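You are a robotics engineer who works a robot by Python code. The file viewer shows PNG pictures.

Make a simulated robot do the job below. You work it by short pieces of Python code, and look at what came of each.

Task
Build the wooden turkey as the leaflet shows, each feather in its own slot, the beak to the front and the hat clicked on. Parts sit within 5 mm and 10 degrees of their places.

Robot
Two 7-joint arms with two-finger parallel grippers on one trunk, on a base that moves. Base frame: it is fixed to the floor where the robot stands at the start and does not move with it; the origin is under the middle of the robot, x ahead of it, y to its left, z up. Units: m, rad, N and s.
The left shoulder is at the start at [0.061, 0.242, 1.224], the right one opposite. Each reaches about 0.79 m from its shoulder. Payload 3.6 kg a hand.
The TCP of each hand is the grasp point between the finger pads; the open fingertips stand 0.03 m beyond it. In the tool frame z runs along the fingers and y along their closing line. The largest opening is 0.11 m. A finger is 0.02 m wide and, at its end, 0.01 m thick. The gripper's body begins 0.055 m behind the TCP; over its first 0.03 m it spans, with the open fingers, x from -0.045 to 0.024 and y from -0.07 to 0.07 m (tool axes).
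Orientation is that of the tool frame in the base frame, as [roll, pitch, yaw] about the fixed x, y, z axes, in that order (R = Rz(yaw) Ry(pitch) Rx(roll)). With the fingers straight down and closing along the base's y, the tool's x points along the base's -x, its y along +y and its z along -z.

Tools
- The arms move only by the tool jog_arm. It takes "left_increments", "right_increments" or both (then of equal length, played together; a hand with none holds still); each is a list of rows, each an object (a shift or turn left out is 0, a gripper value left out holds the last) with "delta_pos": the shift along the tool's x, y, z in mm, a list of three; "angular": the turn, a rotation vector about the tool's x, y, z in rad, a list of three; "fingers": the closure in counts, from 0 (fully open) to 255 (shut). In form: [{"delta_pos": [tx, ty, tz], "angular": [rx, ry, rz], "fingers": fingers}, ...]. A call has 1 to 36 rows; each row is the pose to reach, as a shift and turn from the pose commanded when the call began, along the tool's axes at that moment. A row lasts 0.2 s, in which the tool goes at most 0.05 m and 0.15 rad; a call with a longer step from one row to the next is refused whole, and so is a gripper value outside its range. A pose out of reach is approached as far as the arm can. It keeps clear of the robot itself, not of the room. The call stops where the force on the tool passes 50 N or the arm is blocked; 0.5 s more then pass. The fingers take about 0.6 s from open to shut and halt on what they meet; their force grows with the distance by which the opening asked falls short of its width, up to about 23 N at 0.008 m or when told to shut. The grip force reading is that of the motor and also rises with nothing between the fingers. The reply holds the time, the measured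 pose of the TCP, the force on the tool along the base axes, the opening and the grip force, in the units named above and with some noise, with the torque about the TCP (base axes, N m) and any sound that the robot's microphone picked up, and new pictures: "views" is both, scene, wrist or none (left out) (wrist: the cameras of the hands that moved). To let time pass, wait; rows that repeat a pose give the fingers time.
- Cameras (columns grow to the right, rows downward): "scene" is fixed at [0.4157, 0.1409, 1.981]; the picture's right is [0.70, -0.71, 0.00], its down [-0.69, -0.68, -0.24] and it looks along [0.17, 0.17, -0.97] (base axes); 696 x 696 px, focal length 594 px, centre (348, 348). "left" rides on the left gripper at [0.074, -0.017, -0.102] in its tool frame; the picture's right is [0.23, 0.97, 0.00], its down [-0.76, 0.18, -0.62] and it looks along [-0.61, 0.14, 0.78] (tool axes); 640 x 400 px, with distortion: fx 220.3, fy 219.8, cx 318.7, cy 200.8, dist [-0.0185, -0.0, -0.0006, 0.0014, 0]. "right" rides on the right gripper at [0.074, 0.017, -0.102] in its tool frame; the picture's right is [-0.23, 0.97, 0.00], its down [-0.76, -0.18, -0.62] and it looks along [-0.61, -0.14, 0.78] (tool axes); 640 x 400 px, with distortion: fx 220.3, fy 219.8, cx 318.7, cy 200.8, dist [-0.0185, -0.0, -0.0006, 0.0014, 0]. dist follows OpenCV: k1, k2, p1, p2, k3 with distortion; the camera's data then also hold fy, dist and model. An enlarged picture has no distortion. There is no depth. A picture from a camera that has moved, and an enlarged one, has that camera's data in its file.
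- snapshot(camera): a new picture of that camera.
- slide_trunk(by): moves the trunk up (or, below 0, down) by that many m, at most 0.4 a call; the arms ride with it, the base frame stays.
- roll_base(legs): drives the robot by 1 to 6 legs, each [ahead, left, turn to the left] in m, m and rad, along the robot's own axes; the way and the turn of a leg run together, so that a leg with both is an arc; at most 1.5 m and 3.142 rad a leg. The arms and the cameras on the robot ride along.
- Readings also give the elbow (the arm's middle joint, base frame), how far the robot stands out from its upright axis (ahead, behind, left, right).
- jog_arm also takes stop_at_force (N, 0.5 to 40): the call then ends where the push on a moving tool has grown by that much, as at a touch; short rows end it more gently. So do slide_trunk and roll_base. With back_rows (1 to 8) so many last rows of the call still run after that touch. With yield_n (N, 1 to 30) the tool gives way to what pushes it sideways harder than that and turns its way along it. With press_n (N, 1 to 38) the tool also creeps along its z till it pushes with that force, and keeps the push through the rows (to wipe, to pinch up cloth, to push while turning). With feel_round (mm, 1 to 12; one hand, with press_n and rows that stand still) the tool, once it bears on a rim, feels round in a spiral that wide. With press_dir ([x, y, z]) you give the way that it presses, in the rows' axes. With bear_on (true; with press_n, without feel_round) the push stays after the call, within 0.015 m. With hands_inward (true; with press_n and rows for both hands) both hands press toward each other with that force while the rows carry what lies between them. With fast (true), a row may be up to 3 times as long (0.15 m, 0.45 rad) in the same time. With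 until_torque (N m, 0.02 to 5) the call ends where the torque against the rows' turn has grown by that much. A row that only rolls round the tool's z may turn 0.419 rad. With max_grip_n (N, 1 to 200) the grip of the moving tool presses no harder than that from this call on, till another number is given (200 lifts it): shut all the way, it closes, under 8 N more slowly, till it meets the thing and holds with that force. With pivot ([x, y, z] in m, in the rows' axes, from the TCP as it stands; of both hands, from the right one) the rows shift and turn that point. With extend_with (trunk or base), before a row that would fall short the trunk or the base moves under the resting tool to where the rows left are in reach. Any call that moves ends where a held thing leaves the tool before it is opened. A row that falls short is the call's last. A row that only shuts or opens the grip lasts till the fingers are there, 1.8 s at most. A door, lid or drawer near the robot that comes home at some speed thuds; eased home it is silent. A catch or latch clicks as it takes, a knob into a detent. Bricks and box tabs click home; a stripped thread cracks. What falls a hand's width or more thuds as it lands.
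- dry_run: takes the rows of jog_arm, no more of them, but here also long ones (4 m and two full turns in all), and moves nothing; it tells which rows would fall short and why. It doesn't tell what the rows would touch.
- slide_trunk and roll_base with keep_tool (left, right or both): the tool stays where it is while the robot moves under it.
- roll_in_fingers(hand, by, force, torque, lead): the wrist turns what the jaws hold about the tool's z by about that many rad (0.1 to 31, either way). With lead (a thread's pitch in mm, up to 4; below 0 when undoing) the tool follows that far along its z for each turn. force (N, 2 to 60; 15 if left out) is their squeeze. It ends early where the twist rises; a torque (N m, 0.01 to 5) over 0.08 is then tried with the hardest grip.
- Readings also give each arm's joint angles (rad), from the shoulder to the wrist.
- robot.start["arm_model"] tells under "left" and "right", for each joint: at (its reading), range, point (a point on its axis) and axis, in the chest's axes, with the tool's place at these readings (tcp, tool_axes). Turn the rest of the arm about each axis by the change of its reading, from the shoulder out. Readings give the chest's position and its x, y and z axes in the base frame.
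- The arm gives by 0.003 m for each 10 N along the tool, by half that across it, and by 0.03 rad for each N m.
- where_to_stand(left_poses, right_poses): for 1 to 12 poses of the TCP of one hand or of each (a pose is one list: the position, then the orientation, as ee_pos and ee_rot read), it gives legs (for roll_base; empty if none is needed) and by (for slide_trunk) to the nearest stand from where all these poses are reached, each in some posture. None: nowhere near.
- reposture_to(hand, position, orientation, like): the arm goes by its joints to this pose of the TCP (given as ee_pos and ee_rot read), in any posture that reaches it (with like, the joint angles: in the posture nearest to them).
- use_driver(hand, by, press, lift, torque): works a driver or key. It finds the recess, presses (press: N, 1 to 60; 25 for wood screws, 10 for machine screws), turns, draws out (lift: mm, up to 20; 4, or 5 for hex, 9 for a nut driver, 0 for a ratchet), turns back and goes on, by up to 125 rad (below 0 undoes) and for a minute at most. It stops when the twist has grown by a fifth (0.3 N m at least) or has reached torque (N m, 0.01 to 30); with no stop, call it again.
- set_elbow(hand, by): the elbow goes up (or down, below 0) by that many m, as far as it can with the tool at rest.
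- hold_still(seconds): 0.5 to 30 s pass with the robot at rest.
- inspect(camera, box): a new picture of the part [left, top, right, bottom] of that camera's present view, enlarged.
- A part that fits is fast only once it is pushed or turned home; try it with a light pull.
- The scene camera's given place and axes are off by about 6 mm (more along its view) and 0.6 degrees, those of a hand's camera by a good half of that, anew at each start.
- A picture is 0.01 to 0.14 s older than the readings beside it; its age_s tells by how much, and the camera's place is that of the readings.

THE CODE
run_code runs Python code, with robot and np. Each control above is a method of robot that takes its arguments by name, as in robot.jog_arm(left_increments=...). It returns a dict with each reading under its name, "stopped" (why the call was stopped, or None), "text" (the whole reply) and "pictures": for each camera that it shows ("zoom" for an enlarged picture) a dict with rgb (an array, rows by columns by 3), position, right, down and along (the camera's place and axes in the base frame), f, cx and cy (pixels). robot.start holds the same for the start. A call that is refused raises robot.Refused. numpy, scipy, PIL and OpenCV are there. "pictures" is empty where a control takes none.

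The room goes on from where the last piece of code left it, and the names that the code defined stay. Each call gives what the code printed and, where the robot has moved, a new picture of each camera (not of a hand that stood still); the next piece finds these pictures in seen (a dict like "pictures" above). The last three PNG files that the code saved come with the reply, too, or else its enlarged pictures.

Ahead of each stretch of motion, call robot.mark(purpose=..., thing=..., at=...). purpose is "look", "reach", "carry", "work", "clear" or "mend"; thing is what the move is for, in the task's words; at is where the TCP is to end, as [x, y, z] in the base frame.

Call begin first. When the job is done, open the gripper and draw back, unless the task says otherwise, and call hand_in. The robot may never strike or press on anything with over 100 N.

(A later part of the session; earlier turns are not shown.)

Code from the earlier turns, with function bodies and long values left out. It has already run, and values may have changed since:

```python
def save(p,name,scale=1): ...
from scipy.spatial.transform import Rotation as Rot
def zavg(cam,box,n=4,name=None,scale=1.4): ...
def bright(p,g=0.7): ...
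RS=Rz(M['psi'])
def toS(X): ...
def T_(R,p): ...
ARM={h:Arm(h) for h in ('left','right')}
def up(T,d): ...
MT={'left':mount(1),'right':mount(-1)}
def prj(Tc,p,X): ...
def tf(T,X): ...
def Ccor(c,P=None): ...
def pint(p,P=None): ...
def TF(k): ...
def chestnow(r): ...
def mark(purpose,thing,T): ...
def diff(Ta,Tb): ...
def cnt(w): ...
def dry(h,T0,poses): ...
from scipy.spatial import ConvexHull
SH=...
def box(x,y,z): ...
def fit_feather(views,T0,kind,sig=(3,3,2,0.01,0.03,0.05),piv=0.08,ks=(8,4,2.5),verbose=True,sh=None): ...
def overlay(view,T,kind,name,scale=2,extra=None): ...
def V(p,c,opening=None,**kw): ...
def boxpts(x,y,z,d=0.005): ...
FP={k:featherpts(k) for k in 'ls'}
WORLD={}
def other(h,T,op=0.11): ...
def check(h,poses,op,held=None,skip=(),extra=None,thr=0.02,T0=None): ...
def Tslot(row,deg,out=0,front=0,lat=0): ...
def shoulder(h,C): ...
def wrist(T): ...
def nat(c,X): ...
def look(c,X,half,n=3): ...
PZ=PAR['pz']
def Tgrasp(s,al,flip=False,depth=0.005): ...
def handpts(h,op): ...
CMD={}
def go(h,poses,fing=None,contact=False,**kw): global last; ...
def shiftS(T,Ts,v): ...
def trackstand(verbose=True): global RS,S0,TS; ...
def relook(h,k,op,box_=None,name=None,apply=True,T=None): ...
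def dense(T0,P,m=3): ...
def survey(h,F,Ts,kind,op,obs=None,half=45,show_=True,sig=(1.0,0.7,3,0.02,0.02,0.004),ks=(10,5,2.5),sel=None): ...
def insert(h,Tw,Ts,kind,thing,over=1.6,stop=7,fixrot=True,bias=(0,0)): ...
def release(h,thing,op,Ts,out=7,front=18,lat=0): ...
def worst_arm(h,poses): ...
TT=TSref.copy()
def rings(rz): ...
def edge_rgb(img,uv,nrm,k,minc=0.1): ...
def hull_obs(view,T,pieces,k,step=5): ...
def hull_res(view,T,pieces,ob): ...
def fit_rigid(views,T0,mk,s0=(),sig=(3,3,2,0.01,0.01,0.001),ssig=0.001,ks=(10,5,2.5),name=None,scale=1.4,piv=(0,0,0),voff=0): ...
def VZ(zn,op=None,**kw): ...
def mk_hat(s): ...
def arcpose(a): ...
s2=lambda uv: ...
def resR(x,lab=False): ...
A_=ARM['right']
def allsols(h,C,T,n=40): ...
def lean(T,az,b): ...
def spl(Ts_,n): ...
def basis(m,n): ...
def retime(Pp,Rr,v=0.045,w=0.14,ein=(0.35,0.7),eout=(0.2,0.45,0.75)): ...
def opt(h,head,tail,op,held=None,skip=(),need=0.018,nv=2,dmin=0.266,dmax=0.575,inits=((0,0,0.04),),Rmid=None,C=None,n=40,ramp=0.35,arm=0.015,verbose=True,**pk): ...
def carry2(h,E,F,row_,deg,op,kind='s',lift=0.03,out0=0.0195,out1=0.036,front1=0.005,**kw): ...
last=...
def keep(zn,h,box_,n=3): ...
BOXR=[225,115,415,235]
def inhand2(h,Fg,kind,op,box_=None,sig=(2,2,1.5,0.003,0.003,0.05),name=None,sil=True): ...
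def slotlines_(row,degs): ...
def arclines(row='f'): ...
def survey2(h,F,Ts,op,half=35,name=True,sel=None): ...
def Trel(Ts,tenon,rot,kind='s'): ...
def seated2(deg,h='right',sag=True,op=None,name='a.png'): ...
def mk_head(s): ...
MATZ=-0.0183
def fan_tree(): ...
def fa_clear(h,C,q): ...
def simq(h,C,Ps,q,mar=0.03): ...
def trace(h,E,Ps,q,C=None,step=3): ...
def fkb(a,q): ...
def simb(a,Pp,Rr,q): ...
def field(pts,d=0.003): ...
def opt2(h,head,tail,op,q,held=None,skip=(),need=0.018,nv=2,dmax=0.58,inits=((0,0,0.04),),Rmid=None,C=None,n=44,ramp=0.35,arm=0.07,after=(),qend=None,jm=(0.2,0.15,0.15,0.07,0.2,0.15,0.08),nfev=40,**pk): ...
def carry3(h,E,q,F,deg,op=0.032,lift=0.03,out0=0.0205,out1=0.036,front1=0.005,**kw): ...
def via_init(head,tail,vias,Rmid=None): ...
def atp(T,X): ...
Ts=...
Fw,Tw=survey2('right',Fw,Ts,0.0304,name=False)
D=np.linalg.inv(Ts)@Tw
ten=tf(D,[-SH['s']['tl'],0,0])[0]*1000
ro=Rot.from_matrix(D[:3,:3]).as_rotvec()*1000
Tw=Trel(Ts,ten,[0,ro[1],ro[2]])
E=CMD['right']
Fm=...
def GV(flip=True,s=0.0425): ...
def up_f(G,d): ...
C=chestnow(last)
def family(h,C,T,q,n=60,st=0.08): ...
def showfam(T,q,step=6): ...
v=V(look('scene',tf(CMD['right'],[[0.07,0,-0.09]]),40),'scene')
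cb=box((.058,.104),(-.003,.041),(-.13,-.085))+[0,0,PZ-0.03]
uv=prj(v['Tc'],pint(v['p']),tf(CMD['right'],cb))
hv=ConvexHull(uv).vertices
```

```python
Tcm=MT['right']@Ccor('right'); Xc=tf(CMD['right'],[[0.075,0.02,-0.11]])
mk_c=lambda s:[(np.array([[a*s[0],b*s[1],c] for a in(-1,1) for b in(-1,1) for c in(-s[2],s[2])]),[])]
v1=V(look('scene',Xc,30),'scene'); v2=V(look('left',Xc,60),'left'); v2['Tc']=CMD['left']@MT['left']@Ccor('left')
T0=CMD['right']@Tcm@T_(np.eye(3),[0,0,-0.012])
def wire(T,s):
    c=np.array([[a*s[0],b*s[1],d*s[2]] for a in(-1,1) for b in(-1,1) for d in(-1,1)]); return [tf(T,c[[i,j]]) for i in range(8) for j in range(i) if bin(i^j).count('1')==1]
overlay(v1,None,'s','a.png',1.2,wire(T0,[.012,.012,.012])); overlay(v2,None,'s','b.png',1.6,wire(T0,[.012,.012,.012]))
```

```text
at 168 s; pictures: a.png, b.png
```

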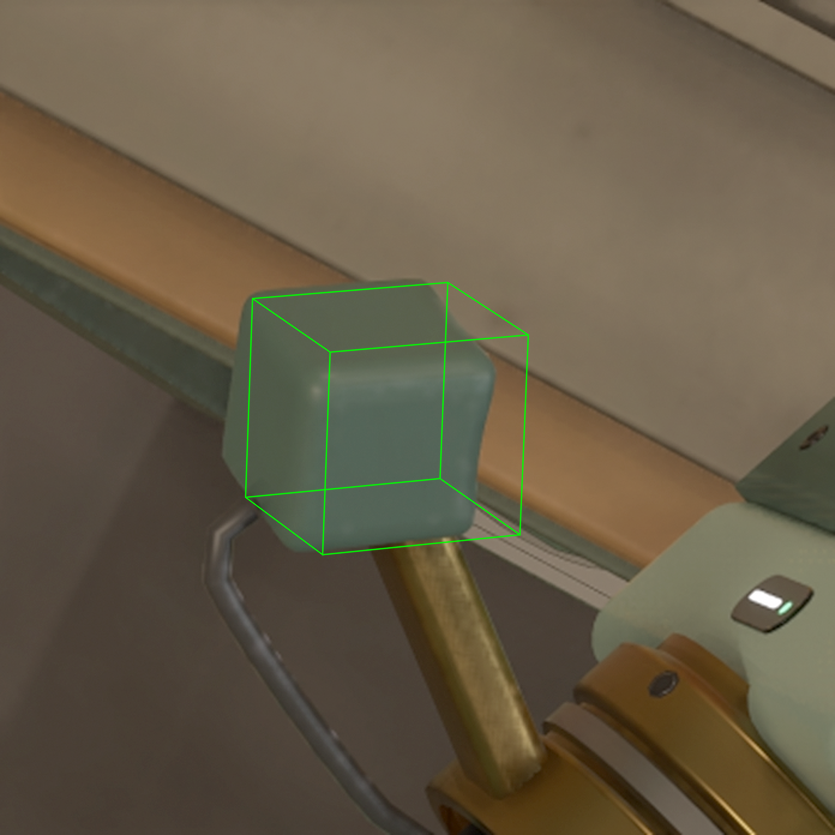

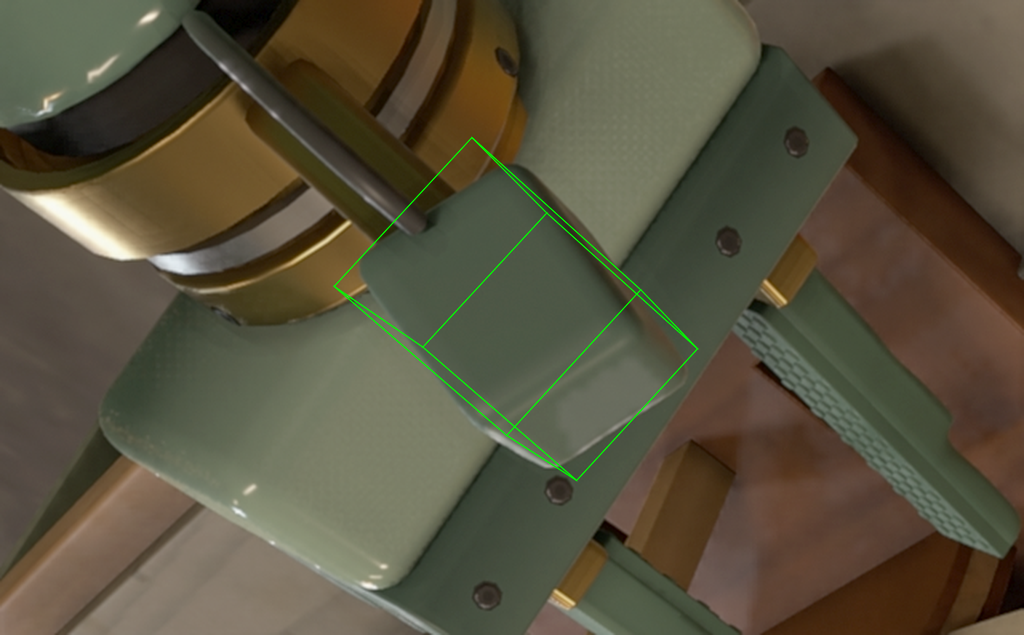

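```python
_handpts_old=handpts
def sph(c,r,n=160):
    i=np.arange(n)+0.5; z=1-2*i/n; t=np.pi*(1+5**.5)*i; return np.array(c)+r*np.c_[np.sqrt(1-z*z)*np.cos(t),np.sqrt(1-z*z)*np.sin(t),z]
def handpts(h,op):
    H=_handpts_old(h,op); c=tf(MT[h]@Ccor(h),[0,0,-0.012])[0]; sg=np.sign(c[1])
    H['cam']=np.r_[sph(c,0.020),boxpts((0.04,0.096),(c[1]-0.008,c[1]+0.008),(-0.14,-0.115),0.007),boxpts((0.04,0.08),(c[1]-0.014,c[1]+0.004),(-0.165,-0.14),0.007)]
    H['fing']=np.r_[H['fing'],np.concatenate([boxpts((-.01,.01),sorted((s*op/2,s*(op/2+.0105))),(PZ,PZ+0.0012),.0025) for s in(1,-1)])]
    return H
for k in ['g1','g2','c3']:
    for flip in (True,False):
        T=up(TF(k),0.0017)@GV(flip); print(k,flip,end=' '); check('right',[T],0.04,skip=[k],thr=0.03)
for deg in (30,-30,0):
    print(deg,False,end=' '); check('right',[Tslot('f',deg,-0.002)@GV(False)],0.031,thr=0.03)
print('g1 flip'); showfam(up(TF('g1'),0.0017)@GV(True),[1.36,0.86,-1.45,1.42,1.9,-1.7,1.47],10)
```

```text
g1 True clear(1 rows) 0:fing-table -0,cam-in-54 10
g1 False clear(1 rows) 0:fing-table -0,body-wl 26
g2 True clear(1 rows) 0:fing-holder 6,fing-table -0,body-wr 19
g2 False clear(1 rows) 0:fing-holder 6,fing-table -0,body-wr 23
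c3 True clear(1 rows) 0:fing-holder 4,fing-table -0,body-wr 18
c3 False clear(1 rows) 0:fing-holder 4,fing-table -0,body-wr 18
30 False clear(1 rows) 0:fing-inf60 5,body-post 28,cam-table 28
-30 False clear(1 rows) 0:fing-inf-60 3,body-post 28
0 False clear(1 rows) 0:fing-in-18 22,body-post 26
g1 flip
    [ 2.01  0.63 -2.57  1.43  2.32 -1.01  1.14] elbow [ 0.01 -0.33  0.38] 
    [ 1.73  0.82 -2.04  1.43  2.05 -1.36  1.36] elbow [ 0.   -0.37  0.31] ok
    [ 1.36  0.86 -1.45  1.43  1.9  -1.7   1.48] elbow [-0.01 -0.39  0.25] ok
    [ 1.01  0.76 -0.87  1.43  1.78 -2.08  1.57] elbow [-0.03 -0.37  0.18] ok
    [ 0.79  0.49 -0.34  1.43  1.65 -2.54  1.65] elbow [-0.06 -0.32  0.12] ok
    [ 0.75  0.13  0.13  1.43  1.41 -2.95  1.6 ] elbow [-0.1  -0.24  0.09] 
    [ 0.81 -0.09  0.4   1.43  0.86 -2.78  1.18] elbow [-0.11 -0.18  0.09] ok
    [ 0.91 -0.25  0.66  1.43  0.33 -2.51  0.75] elbow [-0.12 -0.13  0.12] ok
    [ 1.07 -0.4   0.98  1.43 -0.18 -2.21  0.37] elbow [-0.12 -0.09  0.16]
at 168 s; pictures: none, as the robot has not moved
```

```python
GN=GV(False); FN=np.linalg.inv(GN); E=CMD['right']; qnow=np.array(last['right_joint angles'])
Tf=up(TF('g1'),0.0027); Tg=Tf@GN
P=opt2('right',[E,shiftS(E,Tslot('f',60),[22,-10,6])],[up(Tg,0.05),up(Tg,0.0015)],0.04,qnow,skip=['g1'],inits=[((-0.05,0.03,0.15),(0,0.03,0.17))],arm=0.075)
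qe=trace('right',E,P,qnow,step=4); check('right',dense(E,P,2),0.04,skip=['g1'],thr=0.015)
Q=carry3('right',Tg,qe,FN,30,skip=['g1'],nv=3,n=50,inits=[((0,-0.03,0.12),(-0.05,-0.03,0.17),(-0.05,0,0.08))],out0=0.0205,out1=0.04,front1=0.008)
trace('right',Tg,Q+[Tslot('f',30,0)@GN],qe,step=4); check('right',dense(Tg,Q,2),0.032,held=tf(FN,FP['s']),skip=['g1'],thr=0.015,extra=other('left',CMD['left']))
dry('right',E,P[1::2]+[P[-1]]+Q[1::2]+[Q[-1],Tslot('f',30,-0.002)@GN,Tslot('f',30,0.007,0.018)@GN])
```

```text
opt 27.1 rows 14.3 L 0.526 turn 1.53 wrist 0.421..0.491 short 0.0011 arm 0.130 margins [0.91 0.01 0.12 0.72 0.62 0.3  1.36] qend [ 1.31  0.86 -1.36  1.43  1.89 -1.76 -1.64]
rows 16 err 0.0000 margin [0.94 0.03 0.18 0.72 0.6  0.25 1.38] arm axis to fan 0.128 max step 0.13
   [-0.027  0.078  0.074] [ 1.76 -0.37 -2.39  1.47  2.17 -2.61 -0.44] elbow [-0.11 -0.04  0.32] fan 0.193
   [-0.004  0.045  0.196] [ 2.03  0.06 -1.95  1.78  2.26 -2.5  -0.6 ] elbow [-0.04 -0.15  0.41] fan 0.228
   [ 0.104 -0.035  0.193] [ 1.77  0.55 -1.55  1.68  2.1  -2.36 -1.02] elbow [ 0.01 -0.29  0.34] fan 0.180
   [ 0.148 -0.135  0.067] [ 1.37  0.84 -1.29  1.54  1.94 -1.97 -1.47] elbow [-0.01 -0.38  0.25] fan 0.141
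   [ 0.155 -0.152  0.012] [ 1.25  0.85 -1.26  1.44  1.87 -1.82 -1.63] elbow [-0.01 -0.39  0.23] fan 0.128
clear(32 rows) 0:fing-inf60 14 | 2:fing-inf60 15 | 29:fing-table 11 | 30:fing-table 6 | 31:fing-table 2
opt 40.0 rows 22.3 L 0.475 turn 2.86 wrist 0.260..0.491 short 0.0005 arm 0.088 margins [1.54 0.57 1.12 0.07 0.96 0.2  0.99] qend [ 0.81  0.17 -1.43  1.83  0.2  -2.67  2.  ]
rows 25 err 0.0000 margin [1.54 0.57 1.13 0.07 0.96 0.21 1.  ] arm axis to fan 0.134 max step 0.23
   [ 0.154 -0.151  0.026] [ 1.27  0.86 -1.26  1.47  1.89 -1.84 -1.59] elbow [-0.01 -0.39  0.23] fan 0.134
   [ 0.124 -0.111  0.12 ] [ 1.34  1.   -1.18  1.85  1.8  -1.67 -1.05] elbow [-0.02 -0.43  0.26] fan 0.167
   [ 0.085 -0.062  0.198] [ 1.4   1.   -1.14  2.17  1.5  -1.63 -0.32] elbow [-0.02 -0.42  0.27] fan 0.200
   [ 0.035 -0.016  0.236] [ 1.41  0.81 -1.2   2.39  1.18 -1.96  0.56] elbow [-0.   -0.37  0.26] fan 0.221
   [-0.011  0.016  0.206] [ 1.16  0.49 -1.34  2.4   0.82 -2.52  1.32] elbow [-0.02 -0.28  0.18] fan 0.152
   [-0.014  0.052  0.149] [ 0.93  0.24 -1.42  2.    0.35 -2.65  1.78] elbow [-0.08 -0.23  0.11] fan 0.141
   [-0.005  0.045  0.096] [ 0.84  0.21 -1.44  1.81  0.21 -2.61  2.  ] elbow [-0.1  -0.23  0.09] fan 0.137
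clear(48 rows) 0:fing-table 8,held-table 8 | 45:held-arcf 12 | 46:held-arcf 8 | 47:held-arcf 5
dry 24 right hand would fall short: row 18, 19 (row 18: joint 6, 7 at its end (1 is at the shoulder); short by 0.003 m and 0.454 rad; another posture of the arm reaches the last pose; with extend_with the robot looks for a place from which the rows are in reach)
at 168 s; pictures: scene
```

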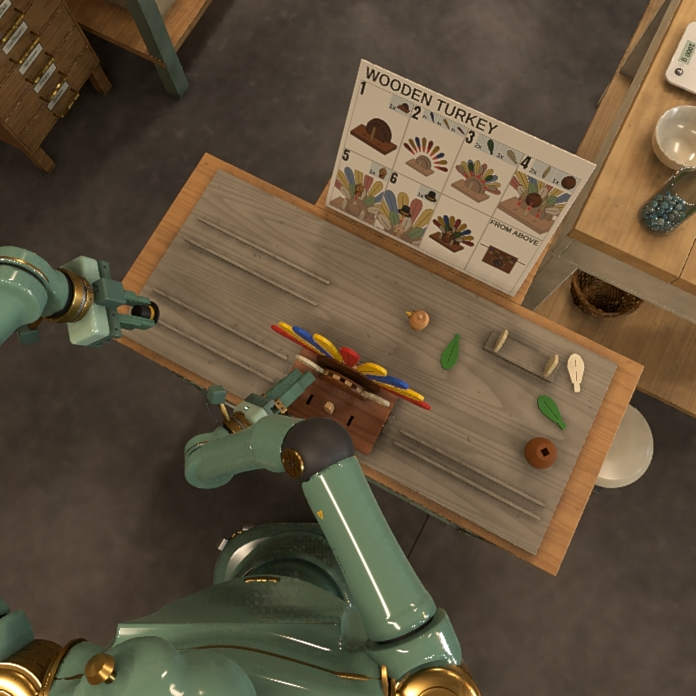

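```python
JM=(0.2,0.15,0.15,0.07,0.2,0.5,0.2)
Q=carry3('right',Tg,qe,FN,30,skip=['g1'],nv=3,n=50,inits=[((0,-0.03,0.12),(-0.05,-0.03,0.17),(-0.05,0,0.08)),((0,-0.08,0.06),(-0.06,-0.14,0.06),(-0.06,-0.06,0.04))],out0=0.0205,out1=0.04,front1=0.008,jm=JM)
trace('right',Tg,Q+[Tslot('f',30,0)@GN],qe,step=4); check('right',dense(Tg,Q,2),0.032,held=tf(FN,FP['s']),skip=['g1'],thr=0.015,extra=other('left',CMD['left']))
dry('right',E,P[2::3]+[P[-1]]+Q[:]+[Tslot('f',30,-0.002)@GN,Tslot('f',30,0.007,0.018)@GN])
```

```text
opt 40.0 rows 22.2 L 0.491 turn 2.87 wrist 0.261..0.491 short 0.0004 arm 0.065 margins [1.66 0.54 1.28 0.07 0.97 0.5  1.32] qend [ 0.66  0.14 -1.27  1.83 -0.18 -2.37  1.67]
opt 43.8 rows 24.3 L 0.511 turn 2.98 wrist 0.261..0.491 short 0.0009 arm 0.068 margins [1.46 0.45 1.31 0.07 0.99 0.69 1.37] qend [ 0.47  0.06 -1.08  1.83 -0.55 -2.05  1.38]
rows 25 err 0.0000 margin [1.66 0.54 1.28 0.07 0.97 0.5  1.33] arm axis to fan 0.133 max step 0.20
   [ 0.154 -0.15   0.026] [ 1.27  0.86 -1.25  1.46  1.89 -1.84 -1.59] elbow [-0.01 -0.39  0.23] fan 0.133
   [ 0.129 -0.097  0.109] [ 1.3   0.97 -1.17  1.83  1.73 -1.62 -1.1 ] elbow [-0.02 -0.42  0.25] fan 0.152
   [ 0.097 -0.043  0.184] [ 1.3   0.96 -1.1   2.14  1.34 -1.52 -0.44] elbow [-0.02 -0.42  0.25] fan 0.175
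   [0.047 0.    0.237] [ 1.24  0.78 -1.1   2.36  0.92 -1.82  0.33] elbow [-0.01 -0.37  0.23] fan 0.200
   [-0.016  0.023  0.219] [ 0.97  0.44 -1.21  2.4   0.43 -2.31  0.93] elbow [-0.05 -0.28  0.13] fan 0.153
   [-0.016  0.053  0.153] [ 0.77  0.2  -1.27  1.99 -0.04 -2.36  1.43] elbow [-0.11 -0.23  0.08] fan 0.160
   [-0.005  0.045  0.096] [ 0.68  0.17 -1.26  1.81 -0.17 -2.32  1.68] elbow [-0.13 -0.24  0.06] fan 0.147
clear(48 rows) 0:fing-table 8,held-table 8 | 45:held-arcf 12 | 46:held-arcf 8 | 47:held-arcf 5
dry 32 right hand would fall short: row 24, 25, 26, 27, 28, 29, 30, 31, 32 (row 24: joint 6, 7 at its end (1 is at the shoulder); short by 0.004 m and 1.937 rad; another posture of the arm reaches the last pose; with extend_with the robot looks for a place from which the rows are in reach)
at 168 s; pictures: scene
```

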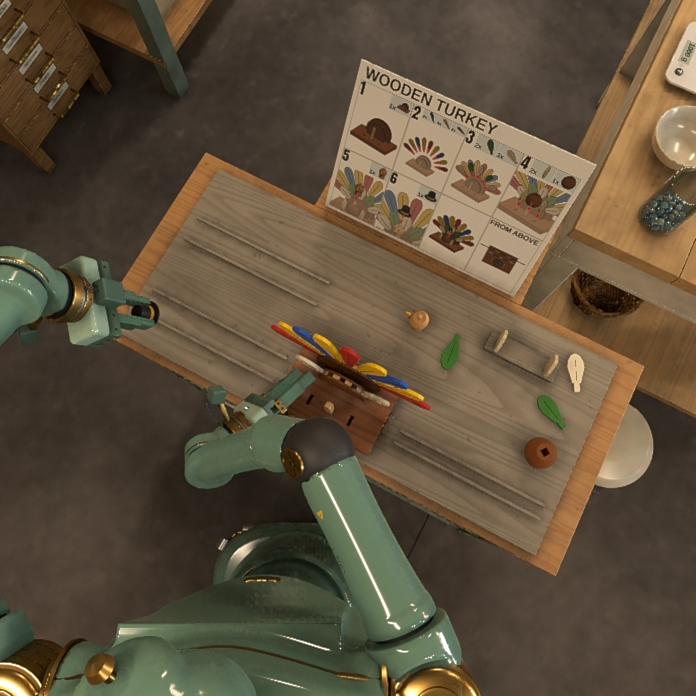

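```python
Qa=Q
Qb=carry3('right',Tg,qe,FN,30,skip=['g1'],nv=3,n=50,inits=[((0,-0.08,0.06),(-0.06,-0.14,0.06),(-0.06,-0.06,0.04))],out0=0.0205,out1=0.04,front1=0.008,jm=JM)
trace('right',Tg,Qb+[Tslot('f',30,0)@GN],qe,step=3)
tl2=[Tslot('f',30,-0.002)@GN,Tslot('f',30,0.007,0.018)@GN]
dry('right',E,P[2::3]+[P[-1]]+Qb[:]+tl2)
dry('right',E,P+Qb[1::2]+[Qb[-1]]+tl2)
dry('right',E,P+Qa[1::2]+[Qa[-1]]+tl2)
for T in Qa[10:20]: print(toS(wrist(T)).round(3),toS(tf(T,[0.0825,0.022,-0.109])[0]).round(3))
print(toS(C[:3,3]))
```

```text
opt 43.8 rows 24.3 L 0.511 turn 2.98 wrist 0.261..0.491 short 0.0009 arm 0.068 margins [1.46 0.45 1.31 0.07 0.99 0.69 1.37] qend [ 0.47  0.06 -1.08  1.83 -0.55 -2.05  1.38]
rows 26 err 0.0000 margin [1.46 0.45 1.31 0.07 0.99 0.69 1.41] arm axis to fan 0.133 max step 0.25
   [ 0.153 -0.153  0.025] [ 1.26  0.87 -1.25  1.48  1.88 -1.83 -1.59] elbow [-0.02 -0.39  0.23] fan 0.133
   [ 0.135 -0.159  0.06 ] [ 1.19  1.08 -1.18  1.82  1.68 -1.57 -1.31] elbow [-0.04 -0.45  0.25] fan 0.142
   [ 0.113 -0.167  0.077] [ 1.06  1.25 -1.14  2.12  1.27 -1.3  -0.9 ] elbow [-0.07 -0.5   0.25] fan 0.155
   [ 0.083 -0.182  0.074] [ 0.83  1.36 -1.14  2.36  0.65 -1.21 -0.26] elbow [-0.1  -0.53  0.26] fan 0.173
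   [ 0.042 -0.202  0.051] [ 0.54  1.33 -1.21  2.44  0.02 -1.46  0.44] elbow [-0.12 -0.53  0.23] fan 0.210
   [-0.004 -0.177  0.054] [ 0.34  1.06 -1.2   2.44 -0.21 -1.88  0.84] elbow [-0.14 -0.5   0.15] fan 0.244
   [-0.048 -0.087  0.101] [ 0.33  0.56 -1.17  2.39 -0.35 -2.14  0.92] elbow [-0.17 -0.39  0.05] fan 0.234
   [-0.04   0.019  0.13 ] [ 0.46  0.14 -1.11  2.05 -0.48 -2.12  1.14] elbow [-0.19 -0.26  0.03] fan 0.196
   [-0.005  0.055  0.114] [ 0.52  0.06 -1.05  1.81 -0.52 -2.02  1.35] elbow [-0.18 -0.22  0.03] fan 0.159
   [-0.005  0.045  0.096] [ 0.49  0.09 -1.06  1.81 -0.54 -2.01  1.39] elbow [-0.19 -0.24  0.03] fan 0.159
dry 33 right hand would fall short: row 26 (row 26: the arm would meet the robot's body; short by 0.037 m and 5.952 rad; another posture of the arm reaches the last pose; with extend_with the robot looks for a place from which the rows are in reach)
dry 31 right hand would fall short: row 26, 27, 28, 29, 30, 31 (row 26: joint 6, 7 at its end (1 is at the shoulder); short by 0.023 m and 1.728 rad; another posture of the arm reaches the last pose; with extend_with the robot looks for a place from which the rows are in reach)
dry 31 right hand would fall short: row 25, 26 (row 25: joint 6, 7 at its end (1 is at the shoulder); short by 0.002 m and 0.367 rad; another posture of the arm reaches the last pose; with extend_with the robot looks for a place from which the rows are in reach)
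[-0.043 -0.121  0.325] [ 0.053 -0.147  0.262]
[-0.067 -0.112  0.322] [ 0.028 -0.139  0.259]
[-0.093 -0.103  0.314] [ 0.002 -0.13   0.25 ]
[-0.119 -0.094  0.302] [-0.025 -0.121  0.237]
[-0.147 -0.084  0.286] [-0.054 -0.111  0.219]
[-0.17  -0.072  0.267] [-0.078 -0.098  0.198]
[-0.187 -0.056  0.246] [-0.096 -0.081  0.175]
[-0.198 -0.037  0.224] [-0.11  -0.062  0.151]
[-0.205 -0.015  0.201] [-0.118 -0.04   0.126]
[-0.206  0.008  0.178] [-0.121 -0.017  0.101]
[-0.4314 -0.0892  0.3183]
at 168 s; pictures: scene
```

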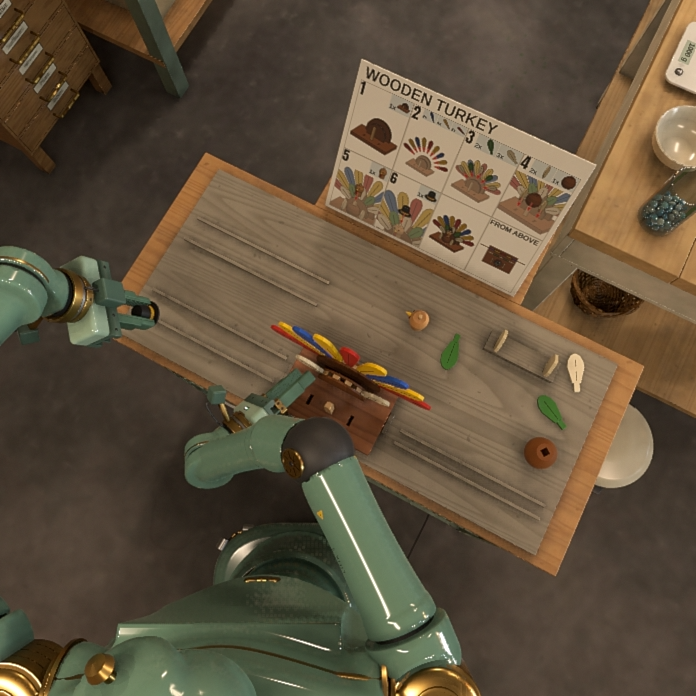

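```python
if dry('right',E,P):
    mark('reach','green feather',Tg); r=go('right',P,{2:cnt(0.040)}); print('predicted',qe.round(2))
    Tf=relook('right','g1',0.040,name='a.png',T=Tf); print((np.linalg.inv(TT)@Tf)[:3,3]*1000,'to grasp',diff(CMD['right'],Tf@GN))
    print(nat('right',tf(Tf,[[-0.016,0,0],[0.056,0,0],[0.03,0.016,0],[0.03,-0.016,0]]))[0].round())
```

```text
dry 16 every row is in reach
t 171.9 stop None pos [0.714, 0.1739, 0.923] F [-0.2, 0.6, -0.9] Tq [0.04, 0.01, -0.02] open 0.0403 grip 0.0 q [1.316, 0.855, -1.379, 1.429, 1.885, -1.749, -1.649]
    ["right joints allow a turn about the tool's z of: [4.712, -1.396]"]
   F tool [ 0.  -0.6  0.9]
   reading - estimate: ee [-0.3  0.5 -0.2 -2.3 -1.  -0.6] cam [ 0.1 -0.1  1.9 -3.4  1.2 -1.5] fk [-1.4  0.8 -0.6 -1.9  0.4 -1.2]
predicted [ 1.25  0.85 -1.26  1.44  1.87 -1.82 -1.63]
fit d(mm,mrad) [-0.06  0.19 -0.28  0.98  0.38  2.19] sd [0.05 0.02 0.12 2.49 1.9  0.82] n [206] mad [0.26]
[ 198.2691 -147.85    -14.4671] to grasp [ 0.   0.2  1.7 -0.7  0.4 -1.8]
[[290.  66.]
 [321. 184.]
 [337. 144.]
 [287. 155.]]
at 172 s; pictures: scene, right, a.png
```

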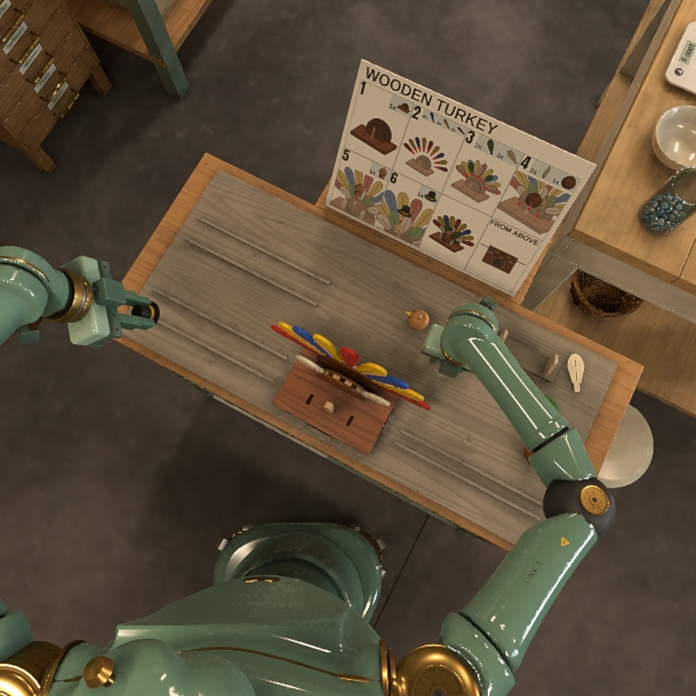

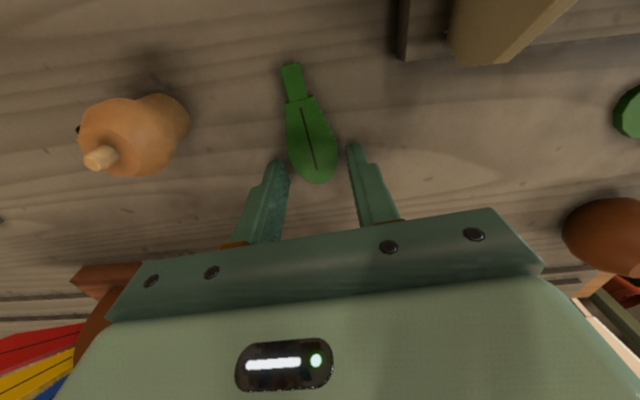

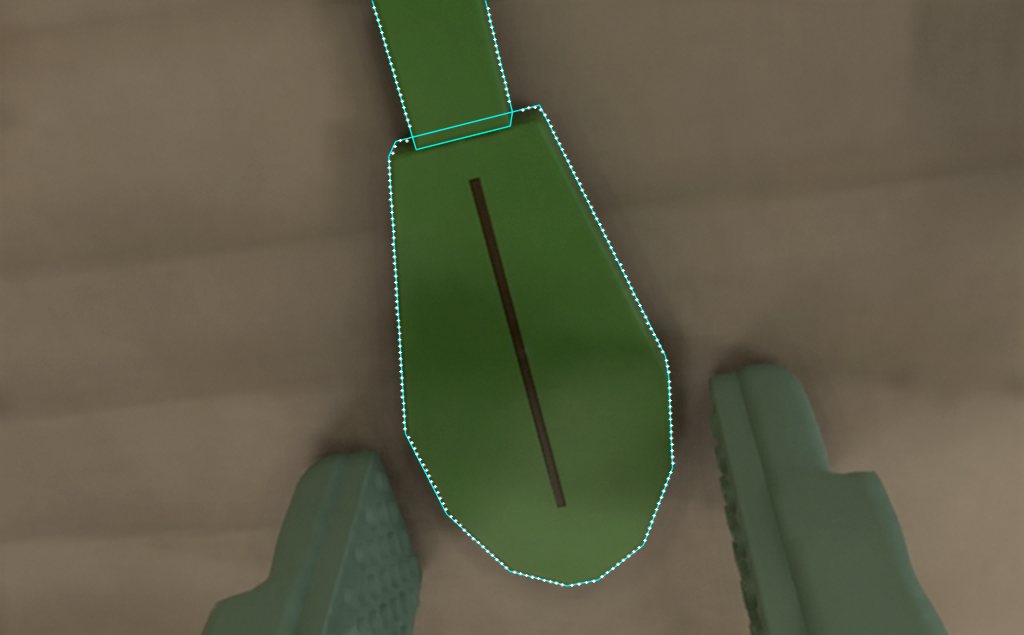

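```python
BOXN=[200,52,420,190]
keep('r7h','right',[60,70,220,170]); keep('r7w','right',[380,0,600,137]); keep('r7b','right',[520,180,640,280])
E=CMD['right']; qnow=np.array(last['right_joint angles'])
for nm,Q_ in (('a',Qa),('b',Qb)):
    print(nm); trace('right',E,Q_,qnow,step=0); dry('right',E,Q_+tl2)
```

```text
a
rows 24 err 0.0000 margin [1.57 0.54 1.19 0.08 0.96 0.44 1.29] arm axis to fan 0.134 max step 0.20
dry 26 every row is in reach
b
rows 25 err 0.0000 margin [1.55 0.48 1.19 0.08 0.97 0.6  1.39] arm axis to fan 0.133 max step 0.25
dry 27 right hand would fall short: row 20, 21 (row 20: the arm would meet the robot's body; short by 0.03 m and 0.105 rad; another posture of the arm reaches the last pose; with extend_with the robot looks for a place from which the rows are in reach)
at 172 s; pictures: scene, 1003_zoom.png, 1004_zoom.png, 1005_zoom.png
```

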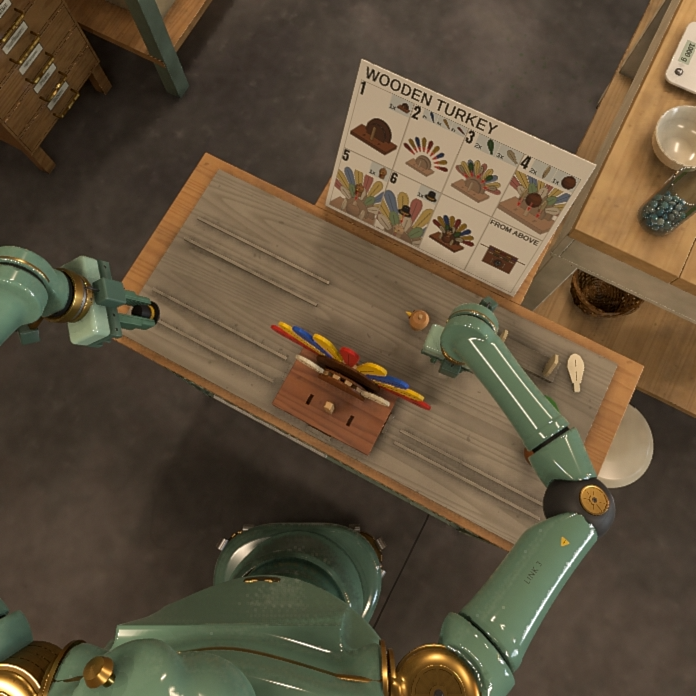

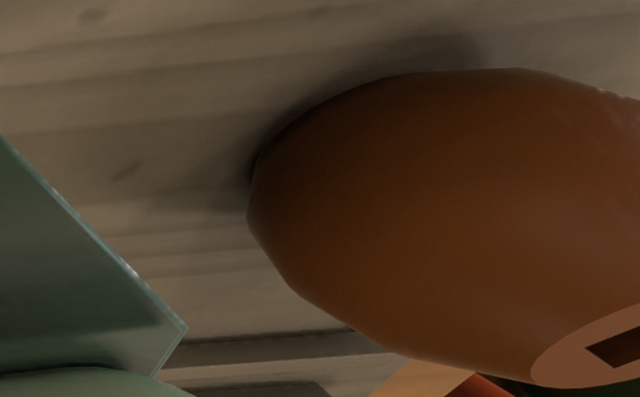

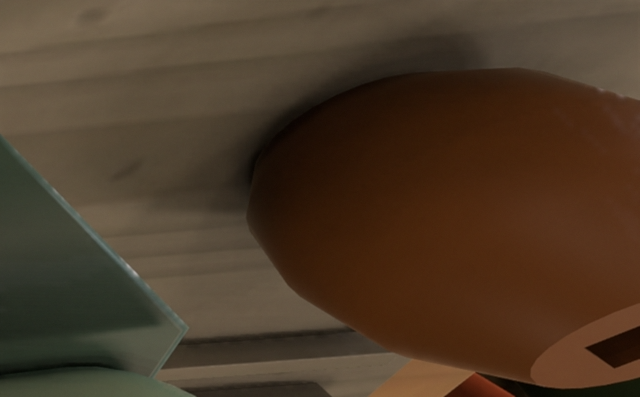

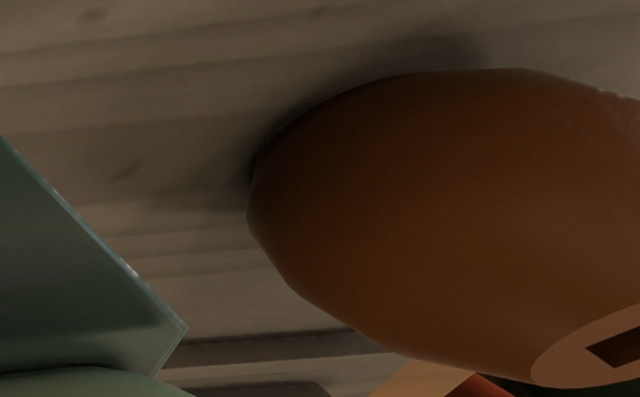

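```python
Tg=up(Tf@GN,0.0003)
r=go('right',[Tg,Tg],{1:255},contact=True); del WORLD['g1']
def inhand3(h,Fg,op,sil=True,name='a.png',free=0.003):
    p=zavg(h,BOXN,n=3); v=V(p,h,op,line=True,parts=(0,1) if sil else ()); v['Tc']=MT[h]@Ccor(h)
    F=fit_feather([v],Fg,'s',sig=(2,2,1.5,free,free,0.05),piv=0.03,ks=(8,4,3)); overlay(v,F,'s',name,1.6); print('vs plan',diff(FN,F)); return F
F=inhand3('right',np.linalg.inv(CMD['right'])@Tf,r['right_opening'],free=0.04)
E=CMD['right']; qnow=np.array(last['right_joint angles']); Fi=np.linalg.inv(F)
hd_=[E,up(E,0.03)]; tl_=[Tslot('f',30,0.04,0.008)@Fi,Tslot('f',30,0.0205)@Fi]
Q=carry3('right',E,qnow,F,30,nv=3,n=50,inits=[((0,-0.03,0.12),(-0.05,-0.03,0.17),(-0.05,0,0.08))],out0=0.0205,out1=0.04,front1=0.008,jm=JM)
trace('right',E,Q,qnow,step=4); check('right',dense(E,Q,2),0.032,held=tf(F,FP['s']),thr=0.016)
tl2=[Tslot('f',30,-0.002)@Fi,Tslot('f',30,0.007,0.018)@Fi]
for dx in (0,-0.006,-0.012):
    dry('right',E,[T_(np.eye(3),RS[:,0]*dx*np.sin(np.pi*i/(len(Q)-1))**0.5)@T for i,T in enumerate(Q)]+tl2)
```

```text
t 172.6 stop None pos [0.7143, 0.1741, 0.9225] F [0.6, 0.8, 1.5] Tq [0.0, -0.04, 0.0] open 0.0298 grip 23.3 q [1.314, 0.853, -1.379, 1.428, 1.883, -1.747, -1.651]
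    ["right joints allow a turn about the tool's z of: [4.712, -1.396]"]
   F tool [ 0.9 -0.5 -1.5]
   reading - estimate: ee [ 0.   0.2 -1.  -1.6 -0.4  0.1] cam [ 0.4 -0.4  1.  -2.9  1.4  0.1] fk [-1.7 -0.1 -0.9 -1.  -0.4 -1.6]
fit d(mm,mrad) [ -0.04  -0.21   0.85 -80.1   16.51 -15.08] sd [ 0.12  0.03  0.3  10.83  7.45  1.31] n [177] mad [0.26]
vs plan [ -0.    0.3   1.  -80.1  16.5 -15.1]
opt 39.7 rows 22.0 L 0.507 turn 2.80 wrist 0.261..0.494 short 0.0003 arm 0.074 margins [1.53 0.6  1.19 0.07 0.94 0.5  1.3 ] qend [ 0.71  0.2  -1.33  1.89 -0.08 -2.37  1.69]
rows 23 err 0.0000 margin [1.53 0.6  1.19 0.07 0.94 0.52 1.34] arm axis to fan 0.134 max step 0.23
   [ 0.154 -0.151  0.026] [ 1.34  0.87 -1.37  1.45  1.91 -1.76 -1.62] elbow [-0.01 -0.39  0.25] fan 0.134
   [ 0.125 -0.112  0.125] [ 1.41  1.04 -1.28  1.85  1.8  -1.55 -1.12] elbow [-0.03 -0.44  0.28] fan 0.172
   [ 0.08  -0.056  0.206] [ 1.44  1.05 -1.2   2.2   1.42 -1.42 -0.4 ] elbow [-0.03 -0.44  0.29] fan 0.205
   [0.018 0.007 0.244] [ 1.35  0.8  -1.22  2.42  0.94 -1.76  0.51] elbow [-0.01 -0.37  0.25] fan 0.218
   [-0.024  0.05   0.209] [ 1.05  0.43 -1.33  2.33  0.4  -2.22  1.11] elbow [-0.04 -0.27  0.15] fan 0.147
   [-0.012  0.059  0.136] [ 0.8   0.21 -1.32  1.94  0.01 -2.35  1.57] elbow [-0.1  -0.23  0.08] fan 0.154
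   [-0.004  0.054  0.114] [ 0.76  0.2  -1.31  1.87 -0.04 -2.33  1.67] elbow [-0.11 -0.24  0.08] fan 0.146
clear(46 rows) 0:fing-table 8,held-table 8 | 1:fing-table 16,held-table 15 | 43:held-arcf 13 | 44:held-arcf 9 | 45:held-arcf 5
dry 25 every row is in reach
dry 25 every row is in reach
dry 25 every row is in reach
at 173 s; pictures: scene, right, a.png
```

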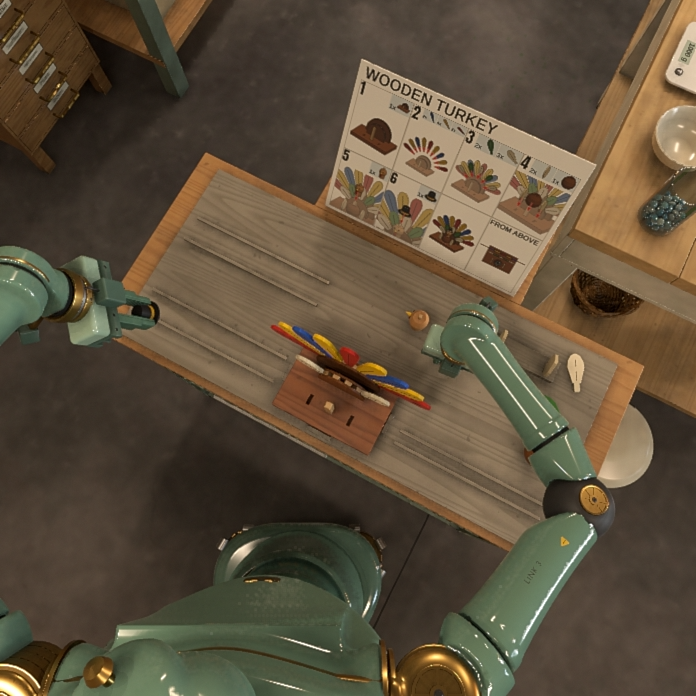

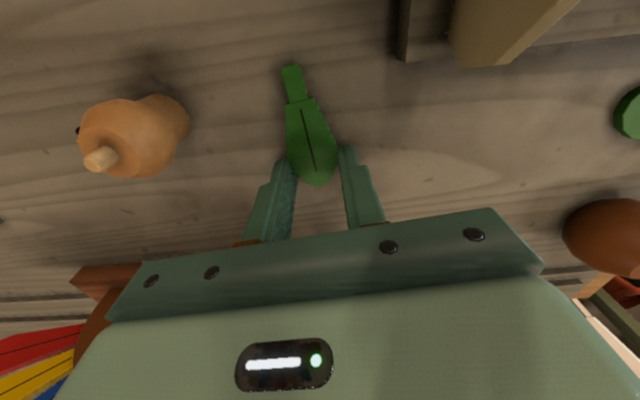

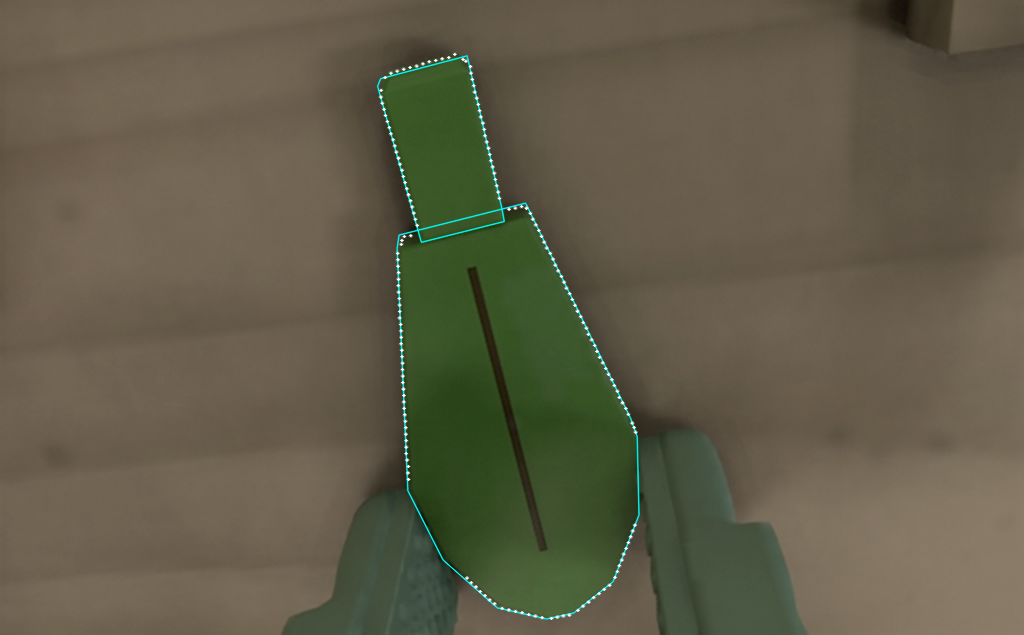

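```python
trackstand()
mark('carry','green feather',Q[-1]); r=go('right',Q)
Ts=Tslot('f',30); Fw,Tw=survey2('right',F,Ts,r['right_opening'])
```

```text
stand moved (mm,mm,mrad) [0.81 0.88 1.66] n 7 mad 0.23
t 177.7 stop None pos [0.4993, 0.3247, 1.0248] F [-0.5, 1.2, 0.0] Tq [0.0, -0.01, 0.0] open 0.03 grip 23.4 q [0.768, 0.204, -1.318, 1.873, -0.031, -2.349, 1.674]
    ["right joints allow a turn about the tool's z of: [1.92, -5.236]"]
   F tool [-0.7  1.1 -0. ]
   reading - estimate: ee [-0.2  1.  -1.4  0.3 -0.3 -0.1] cam [-0.6  0.7  0.3  0.6  0.  -0.7] fk [ 0.9  1.3  0.  -0.7 -0.3 -0.6]
fit d(mm,mrad) [ -0.16  -0.04  -0.51 -79.97   2.69   5.51] sd [ 0.12  0.04  0.31 13.    6.71  1.67] n [168] mad [0.64]
in hand [ -0.2  -0.2  -0.4 -80.    2.7   5.5]
chain tenon(out,lat,front) [ 3.92 -0.57 -0.55] rot [-82.3   3.9   6. ]
fit d(mm,mrad) [  0.68   0.81  -0.94 105.33 -24.6  -11.54] sd [1.31 1.09 0.19 3.08 0.94 2.98] n [82] mad [0.24]
scene tenon(out,lat,front) [ 4.6   0.66 -2.71] rot [ 23.1 -20.9  -4.7]
at 178 s; pictures: scene, right, a.png, ovs.png
```

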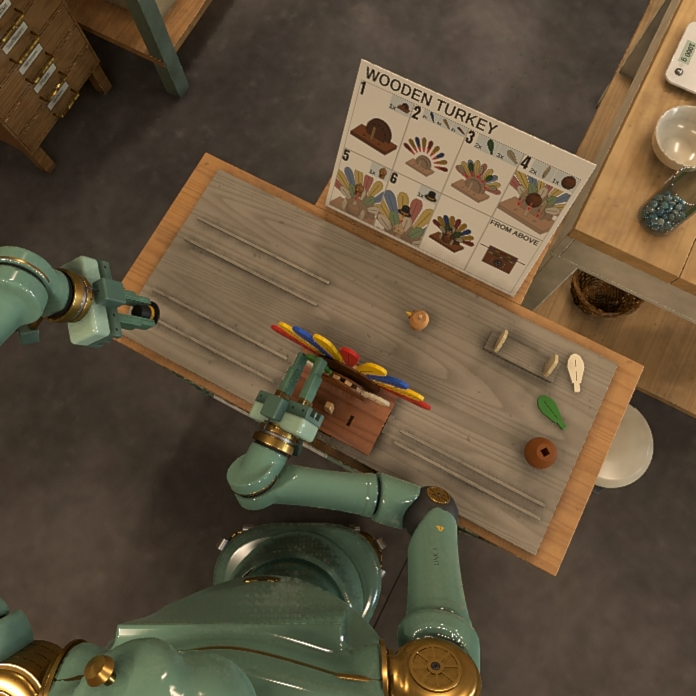

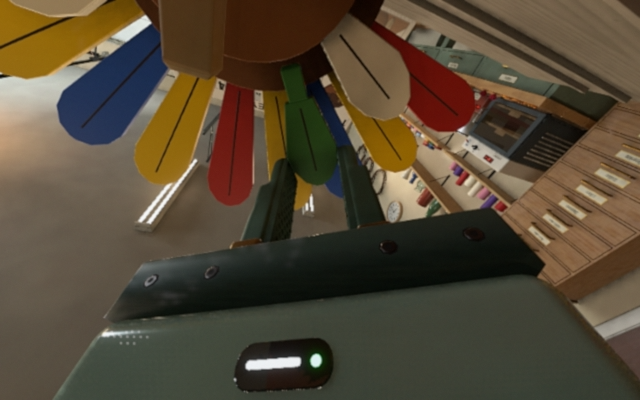

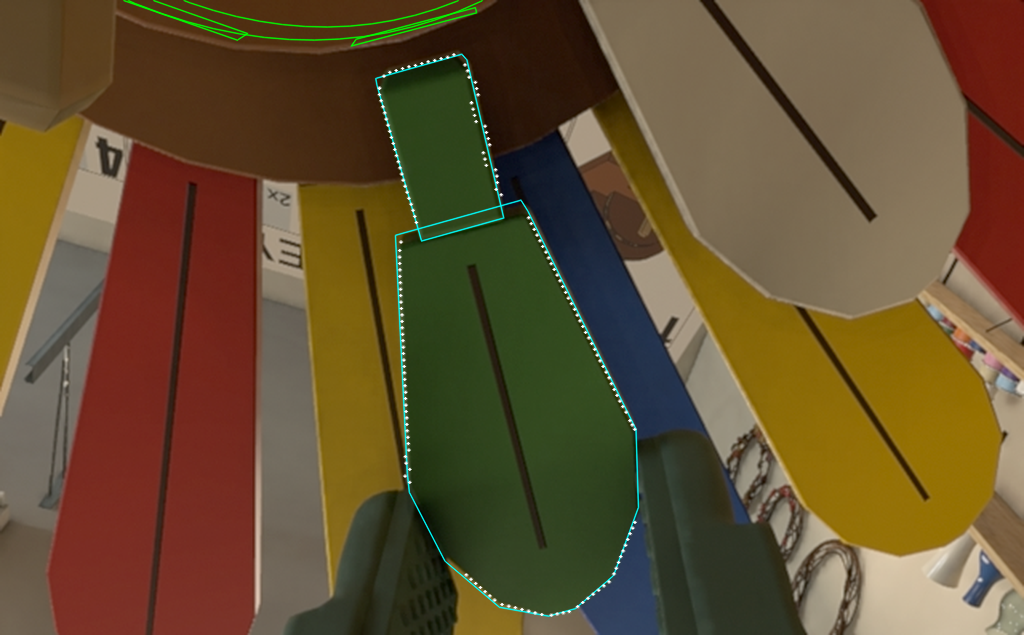

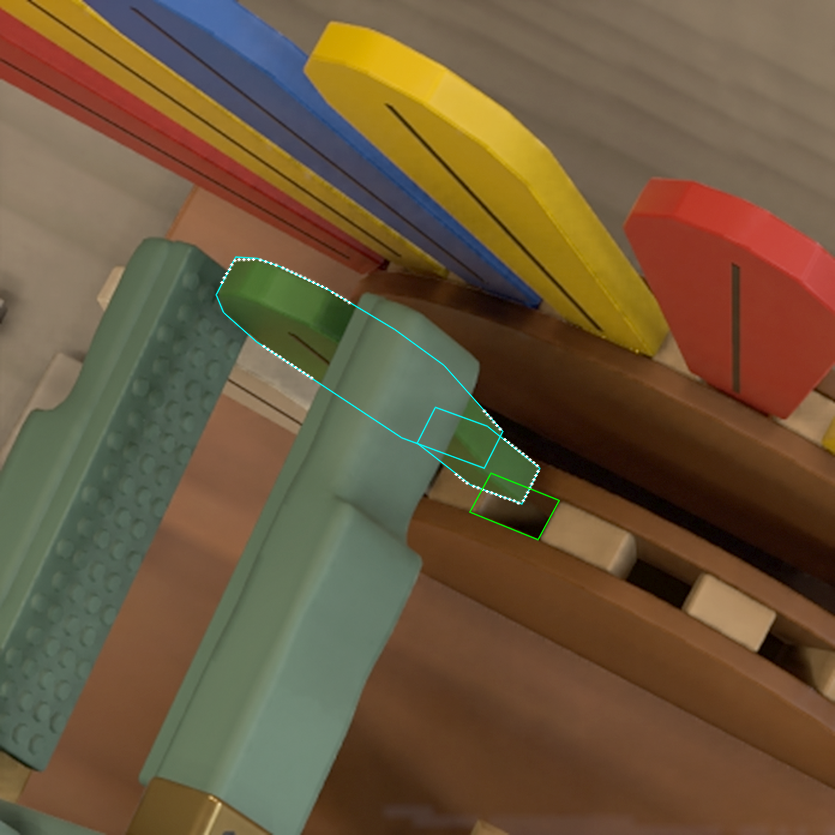

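```python
Tw,_=survey('right',F,Ts,'s',0.030,None,half=30,sig=(1.0,0.7,2,0.08,0.04,0.005))
v=V(look('left',tf(Ts,[[0.035,0,0]]),54),'left',0.0243); v['Tc']=CMD['left']@MT['left']@Ccor('left'); overlay(v,Tw,'s','a.png',1.8,slotlines_('f',[30,0])+arclines())
p=zavg('right',[200,30,420,168],n=3); v=V(p,'right',0.03); v['Tc']=CMD['right']@MT['right']@Ccor('right'); overlay(v,Tw,'s','b.png',1.8,slotlines_('f',[30,0])+arclines())
```

```text
chain tenon(out,lat,front) [ 4.09 -0.28 -0.17] rot [-2.3  1.2  0.5]
fit d(mm,mrad) [  0.63   0.58  -1.48  25.64 -22.06  -5.89] sd [1.12 0.9  0.23 2.51 0.79 2.42] n [97] mad [0.24]
scene tenon(out,lat,front) [ 4.73  0.57 -2.67] rot [ 23.3 -20.9  -5.4]
at 178 s; pictures: ovs.png, a.png, b.png
```

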